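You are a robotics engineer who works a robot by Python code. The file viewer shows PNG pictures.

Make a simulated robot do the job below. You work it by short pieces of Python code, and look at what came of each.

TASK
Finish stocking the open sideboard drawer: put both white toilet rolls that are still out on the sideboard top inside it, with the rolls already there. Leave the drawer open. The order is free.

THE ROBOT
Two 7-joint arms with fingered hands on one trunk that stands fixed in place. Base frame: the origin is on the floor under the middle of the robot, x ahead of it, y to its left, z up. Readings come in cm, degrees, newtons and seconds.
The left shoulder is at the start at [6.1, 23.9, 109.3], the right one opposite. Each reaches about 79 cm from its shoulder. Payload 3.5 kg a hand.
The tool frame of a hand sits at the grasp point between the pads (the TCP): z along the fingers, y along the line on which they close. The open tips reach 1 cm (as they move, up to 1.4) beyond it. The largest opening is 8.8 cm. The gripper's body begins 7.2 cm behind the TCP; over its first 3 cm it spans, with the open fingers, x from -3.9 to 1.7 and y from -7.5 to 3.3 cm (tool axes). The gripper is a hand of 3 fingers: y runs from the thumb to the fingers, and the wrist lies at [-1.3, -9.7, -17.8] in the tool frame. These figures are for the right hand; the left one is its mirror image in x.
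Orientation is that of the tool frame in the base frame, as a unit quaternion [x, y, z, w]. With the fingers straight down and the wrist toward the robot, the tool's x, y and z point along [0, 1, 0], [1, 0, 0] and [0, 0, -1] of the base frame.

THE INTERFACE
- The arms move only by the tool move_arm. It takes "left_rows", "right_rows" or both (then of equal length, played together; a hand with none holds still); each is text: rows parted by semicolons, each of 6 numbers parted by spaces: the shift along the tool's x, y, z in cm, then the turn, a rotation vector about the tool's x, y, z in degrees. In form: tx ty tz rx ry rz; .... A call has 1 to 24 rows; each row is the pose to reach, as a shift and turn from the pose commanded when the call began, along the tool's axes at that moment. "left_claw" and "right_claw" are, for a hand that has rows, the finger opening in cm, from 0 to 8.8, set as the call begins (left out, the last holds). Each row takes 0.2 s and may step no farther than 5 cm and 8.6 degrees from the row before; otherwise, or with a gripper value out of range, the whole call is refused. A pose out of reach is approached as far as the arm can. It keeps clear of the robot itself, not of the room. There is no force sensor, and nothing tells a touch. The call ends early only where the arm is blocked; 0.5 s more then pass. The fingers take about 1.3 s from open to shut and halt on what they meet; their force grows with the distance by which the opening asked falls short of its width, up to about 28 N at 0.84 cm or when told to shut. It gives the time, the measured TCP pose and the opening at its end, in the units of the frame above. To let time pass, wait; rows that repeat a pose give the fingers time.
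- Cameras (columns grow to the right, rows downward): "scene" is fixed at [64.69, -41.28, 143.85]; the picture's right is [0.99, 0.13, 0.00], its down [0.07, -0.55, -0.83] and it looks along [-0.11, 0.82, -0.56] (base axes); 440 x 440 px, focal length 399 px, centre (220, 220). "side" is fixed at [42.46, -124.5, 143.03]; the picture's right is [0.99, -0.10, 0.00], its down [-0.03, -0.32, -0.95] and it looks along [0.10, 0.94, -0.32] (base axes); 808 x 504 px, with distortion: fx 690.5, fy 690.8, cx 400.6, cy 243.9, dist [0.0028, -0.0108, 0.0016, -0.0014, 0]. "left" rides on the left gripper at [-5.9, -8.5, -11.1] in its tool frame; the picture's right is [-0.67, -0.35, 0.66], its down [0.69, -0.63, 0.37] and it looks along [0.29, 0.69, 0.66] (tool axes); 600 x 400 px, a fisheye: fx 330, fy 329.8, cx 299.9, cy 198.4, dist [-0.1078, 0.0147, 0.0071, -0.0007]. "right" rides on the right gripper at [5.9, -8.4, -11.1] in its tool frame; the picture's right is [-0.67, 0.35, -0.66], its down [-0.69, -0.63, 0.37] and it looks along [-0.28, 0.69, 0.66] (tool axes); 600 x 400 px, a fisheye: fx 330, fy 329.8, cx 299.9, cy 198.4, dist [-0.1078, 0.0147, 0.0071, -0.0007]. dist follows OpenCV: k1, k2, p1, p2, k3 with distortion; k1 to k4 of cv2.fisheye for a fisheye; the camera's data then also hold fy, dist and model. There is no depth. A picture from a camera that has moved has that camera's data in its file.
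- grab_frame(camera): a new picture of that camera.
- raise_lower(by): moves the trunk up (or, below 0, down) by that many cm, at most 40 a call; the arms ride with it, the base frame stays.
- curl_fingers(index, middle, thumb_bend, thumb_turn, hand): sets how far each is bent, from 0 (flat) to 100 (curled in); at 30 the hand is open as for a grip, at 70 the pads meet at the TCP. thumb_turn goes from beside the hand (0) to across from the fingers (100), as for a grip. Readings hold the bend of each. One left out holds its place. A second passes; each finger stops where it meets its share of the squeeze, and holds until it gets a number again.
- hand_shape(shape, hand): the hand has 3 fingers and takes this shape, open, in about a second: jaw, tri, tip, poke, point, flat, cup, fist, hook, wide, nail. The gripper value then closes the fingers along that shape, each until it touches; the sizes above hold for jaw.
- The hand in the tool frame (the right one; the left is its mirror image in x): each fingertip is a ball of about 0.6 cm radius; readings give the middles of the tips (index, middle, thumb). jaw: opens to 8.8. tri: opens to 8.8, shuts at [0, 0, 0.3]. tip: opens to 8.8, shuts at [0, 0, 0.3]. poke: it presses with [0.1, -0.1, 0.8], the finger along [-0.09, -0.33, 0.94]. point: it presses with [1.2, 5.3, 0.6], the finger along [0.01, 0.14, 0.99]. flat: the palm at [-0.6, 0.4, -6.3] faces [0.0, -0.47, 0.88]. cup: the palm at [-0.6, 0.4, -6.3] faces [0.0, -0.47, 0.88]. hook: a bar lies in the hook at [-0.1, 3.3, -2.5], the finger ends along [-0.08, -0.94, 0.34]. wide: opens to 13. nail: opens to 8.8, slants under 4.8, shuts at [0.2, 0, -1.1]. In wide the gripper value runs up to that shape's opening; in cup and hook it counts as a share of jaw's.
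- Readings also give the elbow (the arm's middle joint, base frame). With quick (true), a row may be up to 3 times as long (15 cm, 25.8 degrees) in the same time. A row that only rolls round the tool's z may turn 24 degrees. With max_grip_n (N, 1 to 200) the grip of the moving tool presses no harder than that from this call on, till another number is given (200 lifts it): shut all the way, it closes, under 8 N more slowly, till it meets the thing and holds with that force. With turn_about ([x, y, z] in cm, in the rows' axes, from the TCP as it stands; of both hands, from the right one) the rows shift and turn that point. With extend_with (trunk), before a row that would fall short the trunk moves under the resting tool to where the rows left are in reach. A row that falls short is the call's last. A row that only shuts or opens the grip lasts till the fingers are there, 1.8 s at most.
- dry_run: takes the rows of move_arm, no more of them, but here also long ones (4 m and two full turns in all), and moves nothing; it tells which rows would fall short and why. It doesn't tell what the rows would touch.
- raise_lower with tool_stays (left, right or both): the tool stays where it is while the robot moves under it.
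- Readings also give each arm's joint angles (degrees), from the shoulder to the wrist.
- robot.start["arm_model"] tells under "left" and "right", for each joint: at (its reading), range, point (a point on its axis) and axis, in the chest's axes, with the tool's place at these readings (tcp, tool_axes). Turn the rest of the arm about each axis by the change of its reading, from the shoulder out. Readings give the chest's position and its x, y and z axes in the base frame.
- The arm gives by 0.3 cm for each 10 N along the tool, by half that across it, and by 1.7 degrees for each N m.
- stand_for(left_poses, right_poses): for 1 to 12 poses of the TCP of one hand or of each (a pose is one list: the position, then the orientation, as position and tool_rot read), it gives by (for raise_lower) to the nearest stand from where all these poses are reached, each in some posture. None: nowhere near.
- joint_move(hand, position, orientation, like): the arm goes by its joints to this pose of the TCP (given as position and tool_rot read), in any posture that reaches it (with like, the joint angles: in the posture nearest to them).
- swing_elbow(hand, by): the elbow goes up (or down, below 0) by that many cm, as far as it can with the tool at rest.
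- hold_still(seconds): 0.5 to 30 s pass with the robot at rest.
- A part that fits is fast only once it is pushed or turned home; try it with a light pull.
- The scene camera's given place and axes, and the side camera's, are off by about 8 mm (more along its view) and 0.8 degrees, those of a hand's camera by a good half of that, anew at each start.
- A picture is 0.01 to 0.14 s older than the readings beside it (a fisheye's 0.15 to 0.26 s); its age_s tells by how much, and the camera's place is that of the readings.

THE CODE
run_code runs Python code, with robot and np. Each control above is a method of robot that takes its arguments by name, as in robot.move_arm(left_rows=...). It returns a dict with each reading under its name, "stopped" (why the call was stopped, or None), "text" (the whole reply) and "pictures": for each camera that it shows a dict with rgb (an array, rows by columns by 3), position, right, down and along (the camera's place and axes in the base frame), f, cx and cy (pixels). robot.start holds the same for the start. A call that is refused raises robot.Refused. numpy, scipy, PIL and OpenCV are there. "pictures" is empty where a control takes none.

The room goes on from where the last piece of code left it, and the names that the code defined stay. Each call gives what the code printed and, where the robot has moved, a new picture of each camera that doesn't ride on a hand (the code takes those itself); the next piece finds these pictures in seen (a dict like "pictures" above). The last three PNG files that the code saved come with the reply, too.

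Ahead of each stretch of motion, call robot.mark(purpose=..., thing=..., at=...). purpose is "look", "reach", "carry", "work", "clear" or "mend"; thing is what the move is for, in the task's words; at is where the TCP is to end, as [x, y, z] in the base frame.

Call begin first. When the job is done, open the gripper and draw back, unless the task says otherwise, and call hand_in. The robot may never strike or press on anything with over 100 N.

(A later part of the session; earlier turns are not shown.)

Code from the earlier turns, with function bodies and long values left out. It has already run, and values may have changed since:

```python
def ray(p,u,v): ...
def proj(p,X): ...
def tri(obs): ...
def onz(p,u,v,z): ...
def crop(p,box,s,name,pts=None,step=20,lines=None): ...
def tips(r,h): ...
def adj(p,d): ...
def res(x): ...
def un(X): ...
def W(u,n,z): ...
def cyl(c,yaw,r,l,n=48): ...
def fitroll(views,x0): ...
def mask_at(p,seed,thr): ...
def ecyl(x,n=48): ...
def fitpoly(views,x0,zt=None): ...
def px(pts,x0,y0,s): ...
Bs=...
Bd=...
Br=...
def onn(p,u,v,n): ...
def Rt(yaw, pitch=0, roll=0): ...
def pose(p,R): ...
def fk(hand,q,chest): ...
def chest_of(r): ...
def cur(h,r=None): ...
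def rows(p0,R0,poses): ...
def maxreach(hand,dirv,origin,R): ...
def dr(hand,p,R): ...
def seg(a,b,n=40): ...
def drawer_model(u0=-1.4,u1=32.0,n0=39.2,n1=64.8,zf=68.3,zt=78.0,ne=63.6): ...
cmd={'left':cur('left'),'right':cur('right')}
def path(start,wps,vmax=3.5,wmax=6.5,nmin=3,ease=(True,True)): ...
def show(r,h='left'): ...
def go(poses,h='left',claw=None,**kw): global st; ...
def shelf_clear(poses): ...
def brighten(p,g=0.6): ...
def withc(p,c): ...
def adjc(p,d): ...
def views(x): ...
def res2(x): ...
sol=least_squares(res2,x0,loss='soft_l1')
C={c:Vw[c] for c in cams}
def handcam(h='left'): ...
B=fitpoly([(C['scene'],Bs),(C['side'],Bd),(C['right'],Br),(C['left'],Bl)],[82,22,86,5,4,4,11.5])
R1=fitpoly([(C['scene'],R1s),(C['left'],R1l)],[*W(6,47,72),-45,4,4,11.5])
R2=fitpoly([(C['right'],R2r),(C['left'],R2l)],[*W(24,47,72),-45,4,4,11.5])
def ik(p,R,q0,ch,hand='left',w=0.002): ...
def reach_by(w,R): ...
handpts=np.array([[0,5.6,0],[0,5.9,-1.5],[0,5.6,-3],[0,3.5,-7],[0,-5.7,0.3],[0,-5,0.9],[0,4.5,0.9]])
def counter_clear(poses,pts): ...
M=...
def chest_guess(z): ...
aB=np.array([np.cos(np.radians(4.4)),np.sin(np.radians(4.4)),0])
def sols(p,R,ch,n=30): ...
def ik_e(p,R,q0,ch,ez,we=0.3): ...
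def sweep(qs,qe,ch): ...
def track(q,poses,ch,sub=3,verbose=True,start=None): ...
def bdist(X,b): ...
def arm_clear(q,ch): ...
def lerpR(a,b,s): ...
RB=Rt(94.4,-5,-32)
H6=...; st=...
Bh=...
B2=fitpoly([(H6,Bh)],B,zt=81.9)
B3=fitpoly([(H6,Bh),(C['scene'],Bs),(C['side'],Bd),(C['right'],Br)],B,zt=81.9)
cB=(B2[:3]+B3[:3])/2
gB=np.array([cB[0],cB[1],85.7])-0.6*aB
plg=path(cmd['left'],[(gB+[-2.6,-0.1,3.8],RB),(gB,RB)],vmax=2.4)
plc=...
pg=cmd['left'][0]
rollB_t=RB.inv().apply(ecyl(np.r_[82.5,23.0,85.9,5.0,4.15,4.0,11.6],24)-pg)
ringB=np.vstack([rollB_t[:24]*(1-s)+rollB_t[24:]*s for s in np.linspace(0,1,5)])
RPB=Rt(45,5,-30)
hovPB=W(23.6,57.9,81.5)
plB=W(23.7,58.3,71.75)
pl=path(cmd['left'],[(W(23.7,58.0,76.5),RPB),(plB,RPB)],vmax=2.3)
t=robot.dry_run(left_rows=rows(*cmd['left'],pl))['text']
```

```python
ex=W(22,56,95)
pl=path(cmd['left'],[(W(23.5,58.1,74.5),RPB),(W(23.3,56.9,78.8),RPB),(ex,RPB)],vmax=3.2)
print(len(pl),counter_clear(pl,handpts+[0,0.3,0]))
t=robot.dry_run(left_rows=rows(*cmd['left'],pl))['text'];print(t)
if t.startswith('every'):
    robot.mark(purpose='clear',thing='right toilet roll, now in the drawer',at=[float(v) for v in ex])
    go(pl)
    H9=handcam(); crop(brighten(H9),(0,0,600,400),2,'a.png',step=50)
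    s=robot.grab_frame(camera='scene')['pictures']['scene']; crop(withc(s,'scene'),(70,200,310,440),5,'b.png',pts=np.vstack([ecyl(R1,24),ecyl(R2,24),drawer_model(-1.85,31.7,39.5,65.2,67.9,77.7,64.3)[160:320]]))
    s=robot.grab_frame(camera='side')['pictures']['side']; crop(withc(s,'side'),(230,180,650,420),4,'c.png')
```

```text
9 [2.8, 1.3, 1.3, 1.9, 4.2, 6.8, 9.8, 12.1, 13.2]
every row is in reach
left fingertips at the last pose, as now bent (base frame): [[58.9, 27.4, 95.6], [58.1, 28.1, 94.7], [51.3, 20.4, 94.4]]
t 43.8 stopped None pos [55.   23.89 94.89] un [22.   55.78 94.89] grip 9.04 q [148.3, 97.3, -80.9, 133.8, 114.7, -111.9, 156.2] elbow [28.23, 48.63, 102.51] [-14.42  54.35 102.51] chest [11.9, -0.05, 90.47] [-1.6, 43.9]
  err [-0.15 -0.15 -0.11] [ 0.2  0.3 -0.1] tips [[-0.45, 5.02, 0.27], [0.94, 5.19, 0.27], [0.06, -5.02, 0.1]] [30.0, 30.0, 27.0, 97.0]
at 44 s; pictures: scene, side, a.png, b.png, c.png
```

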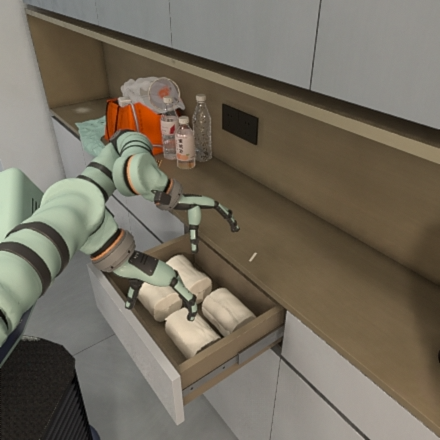

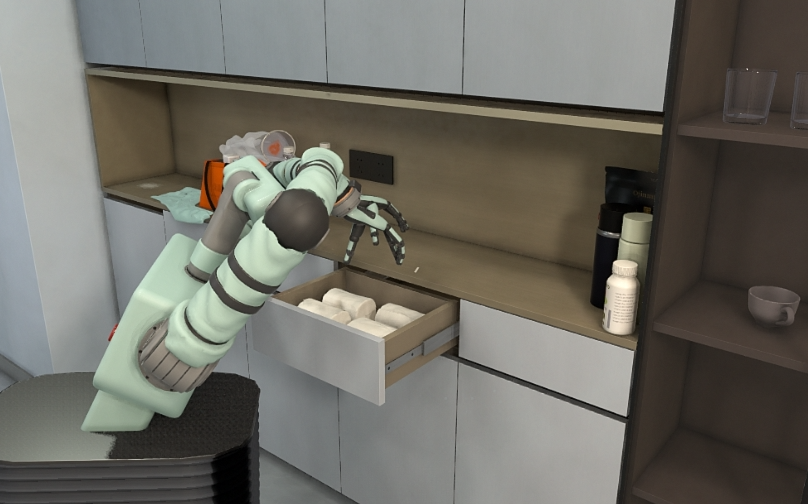

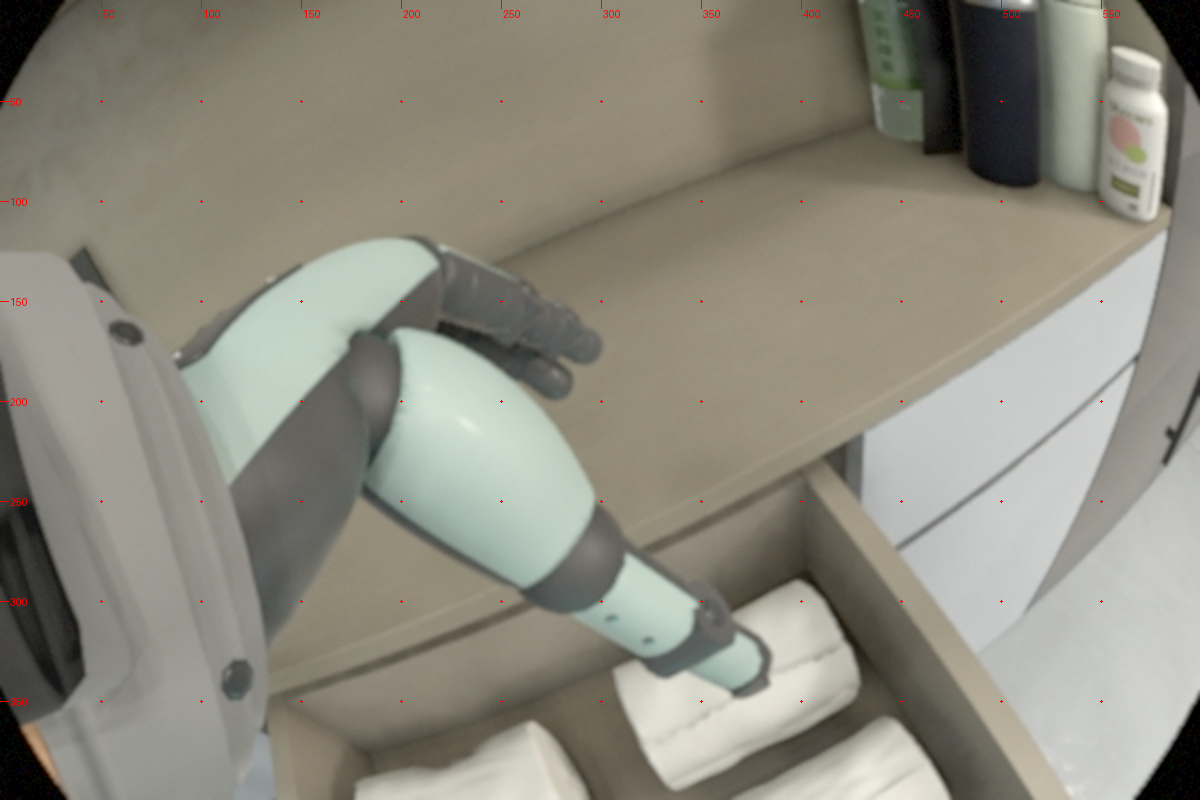

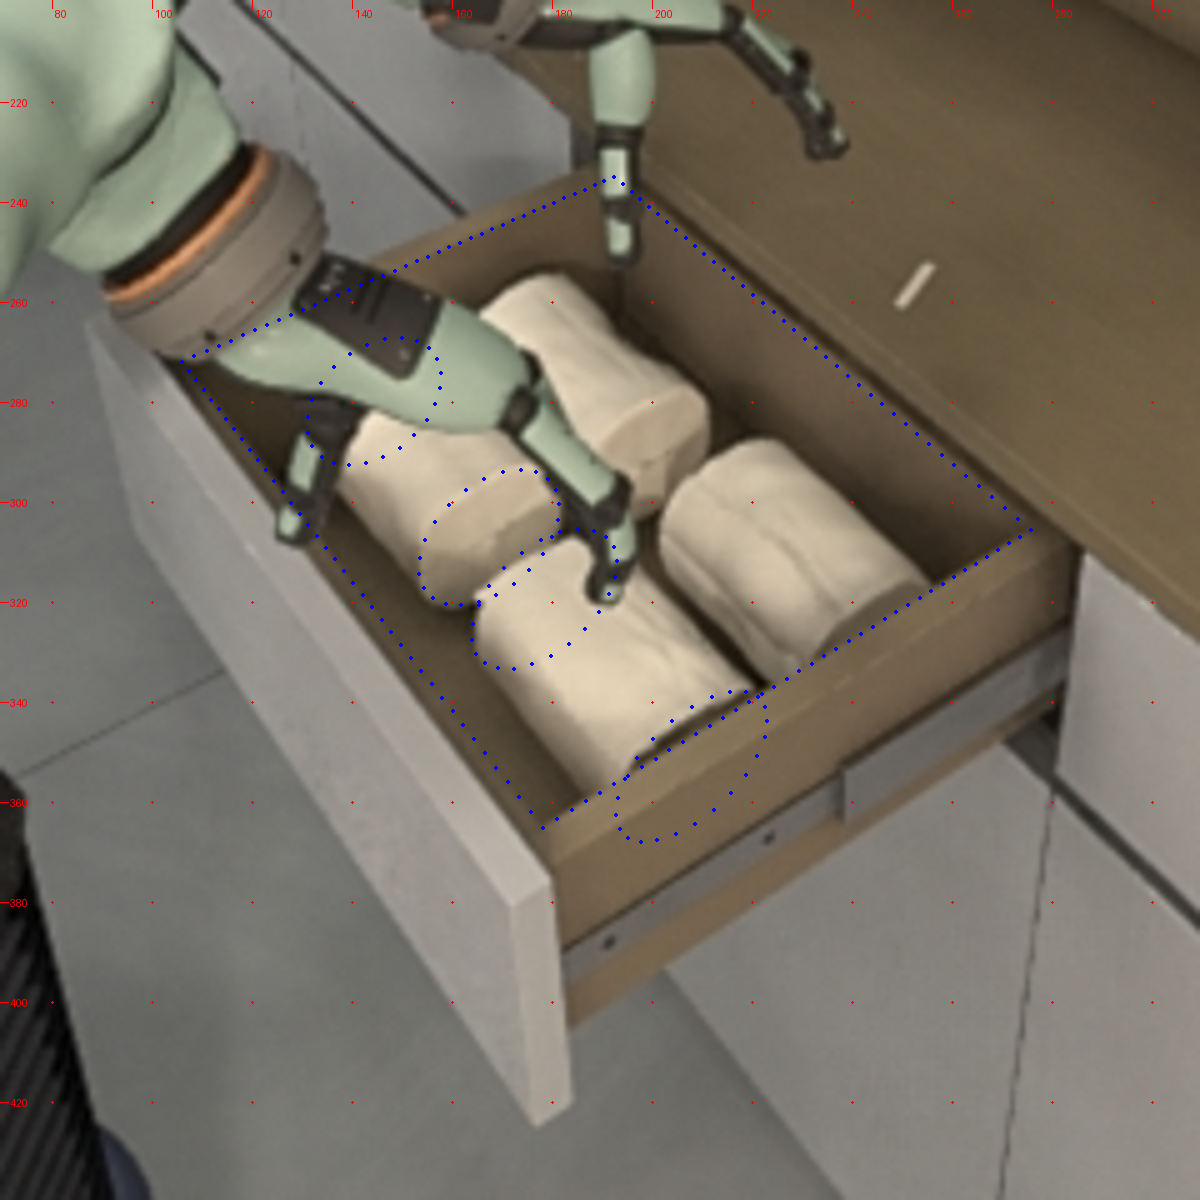

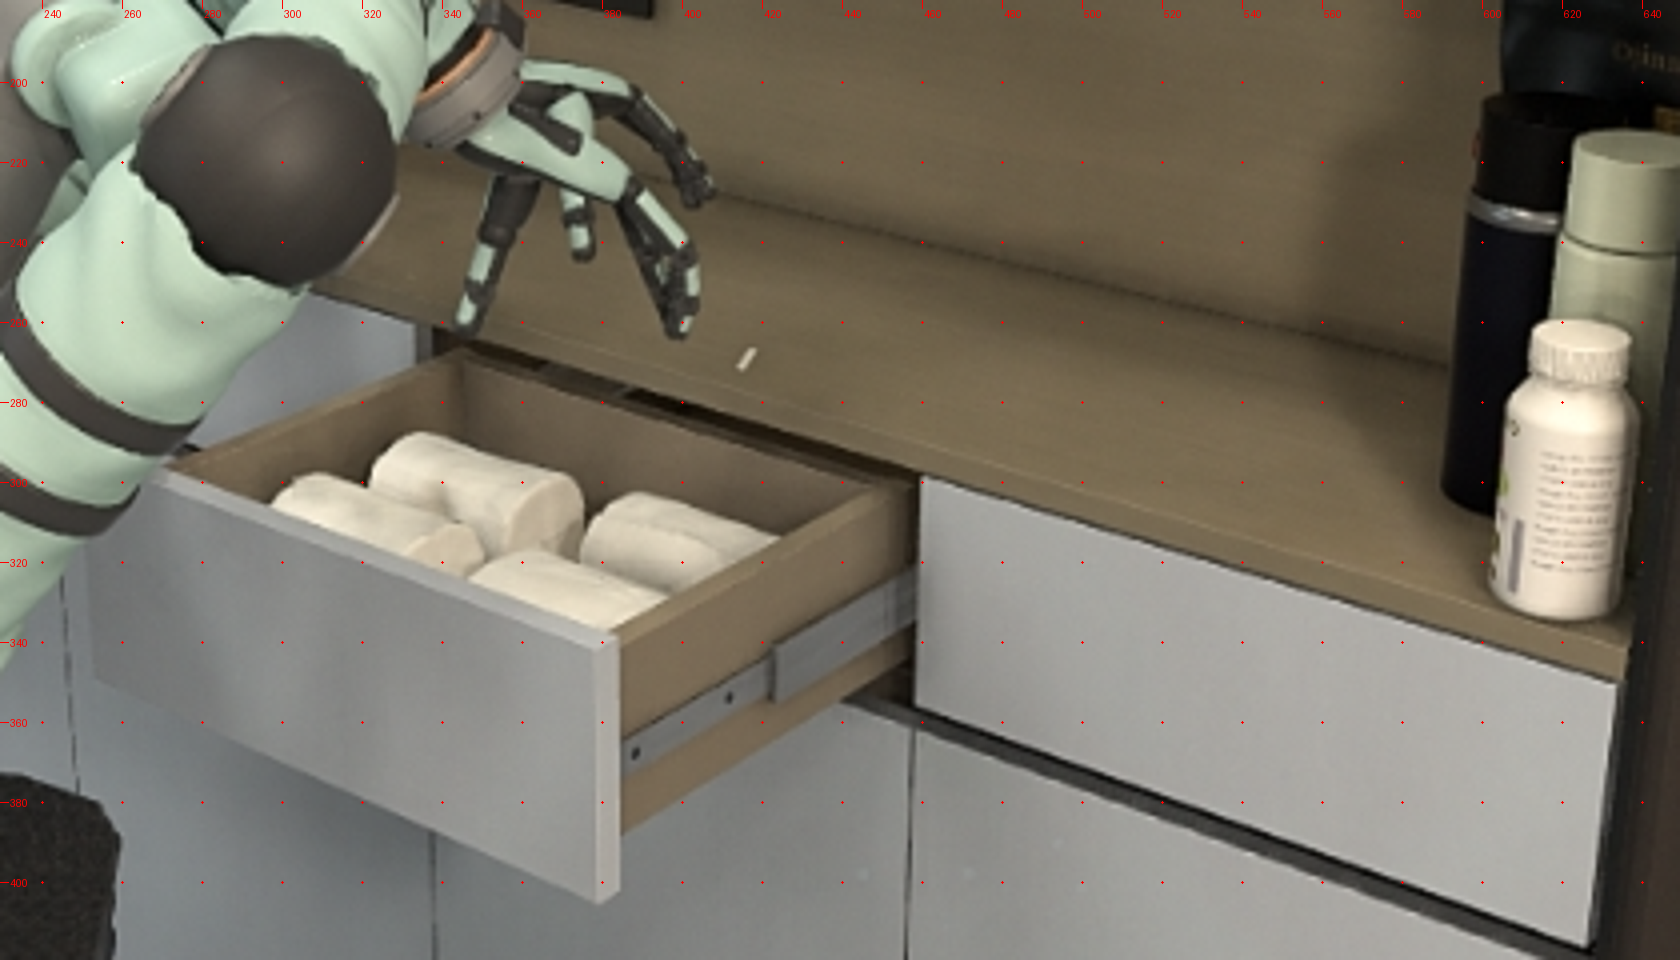

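Request:
hand_in()

```text
Handed in.
```

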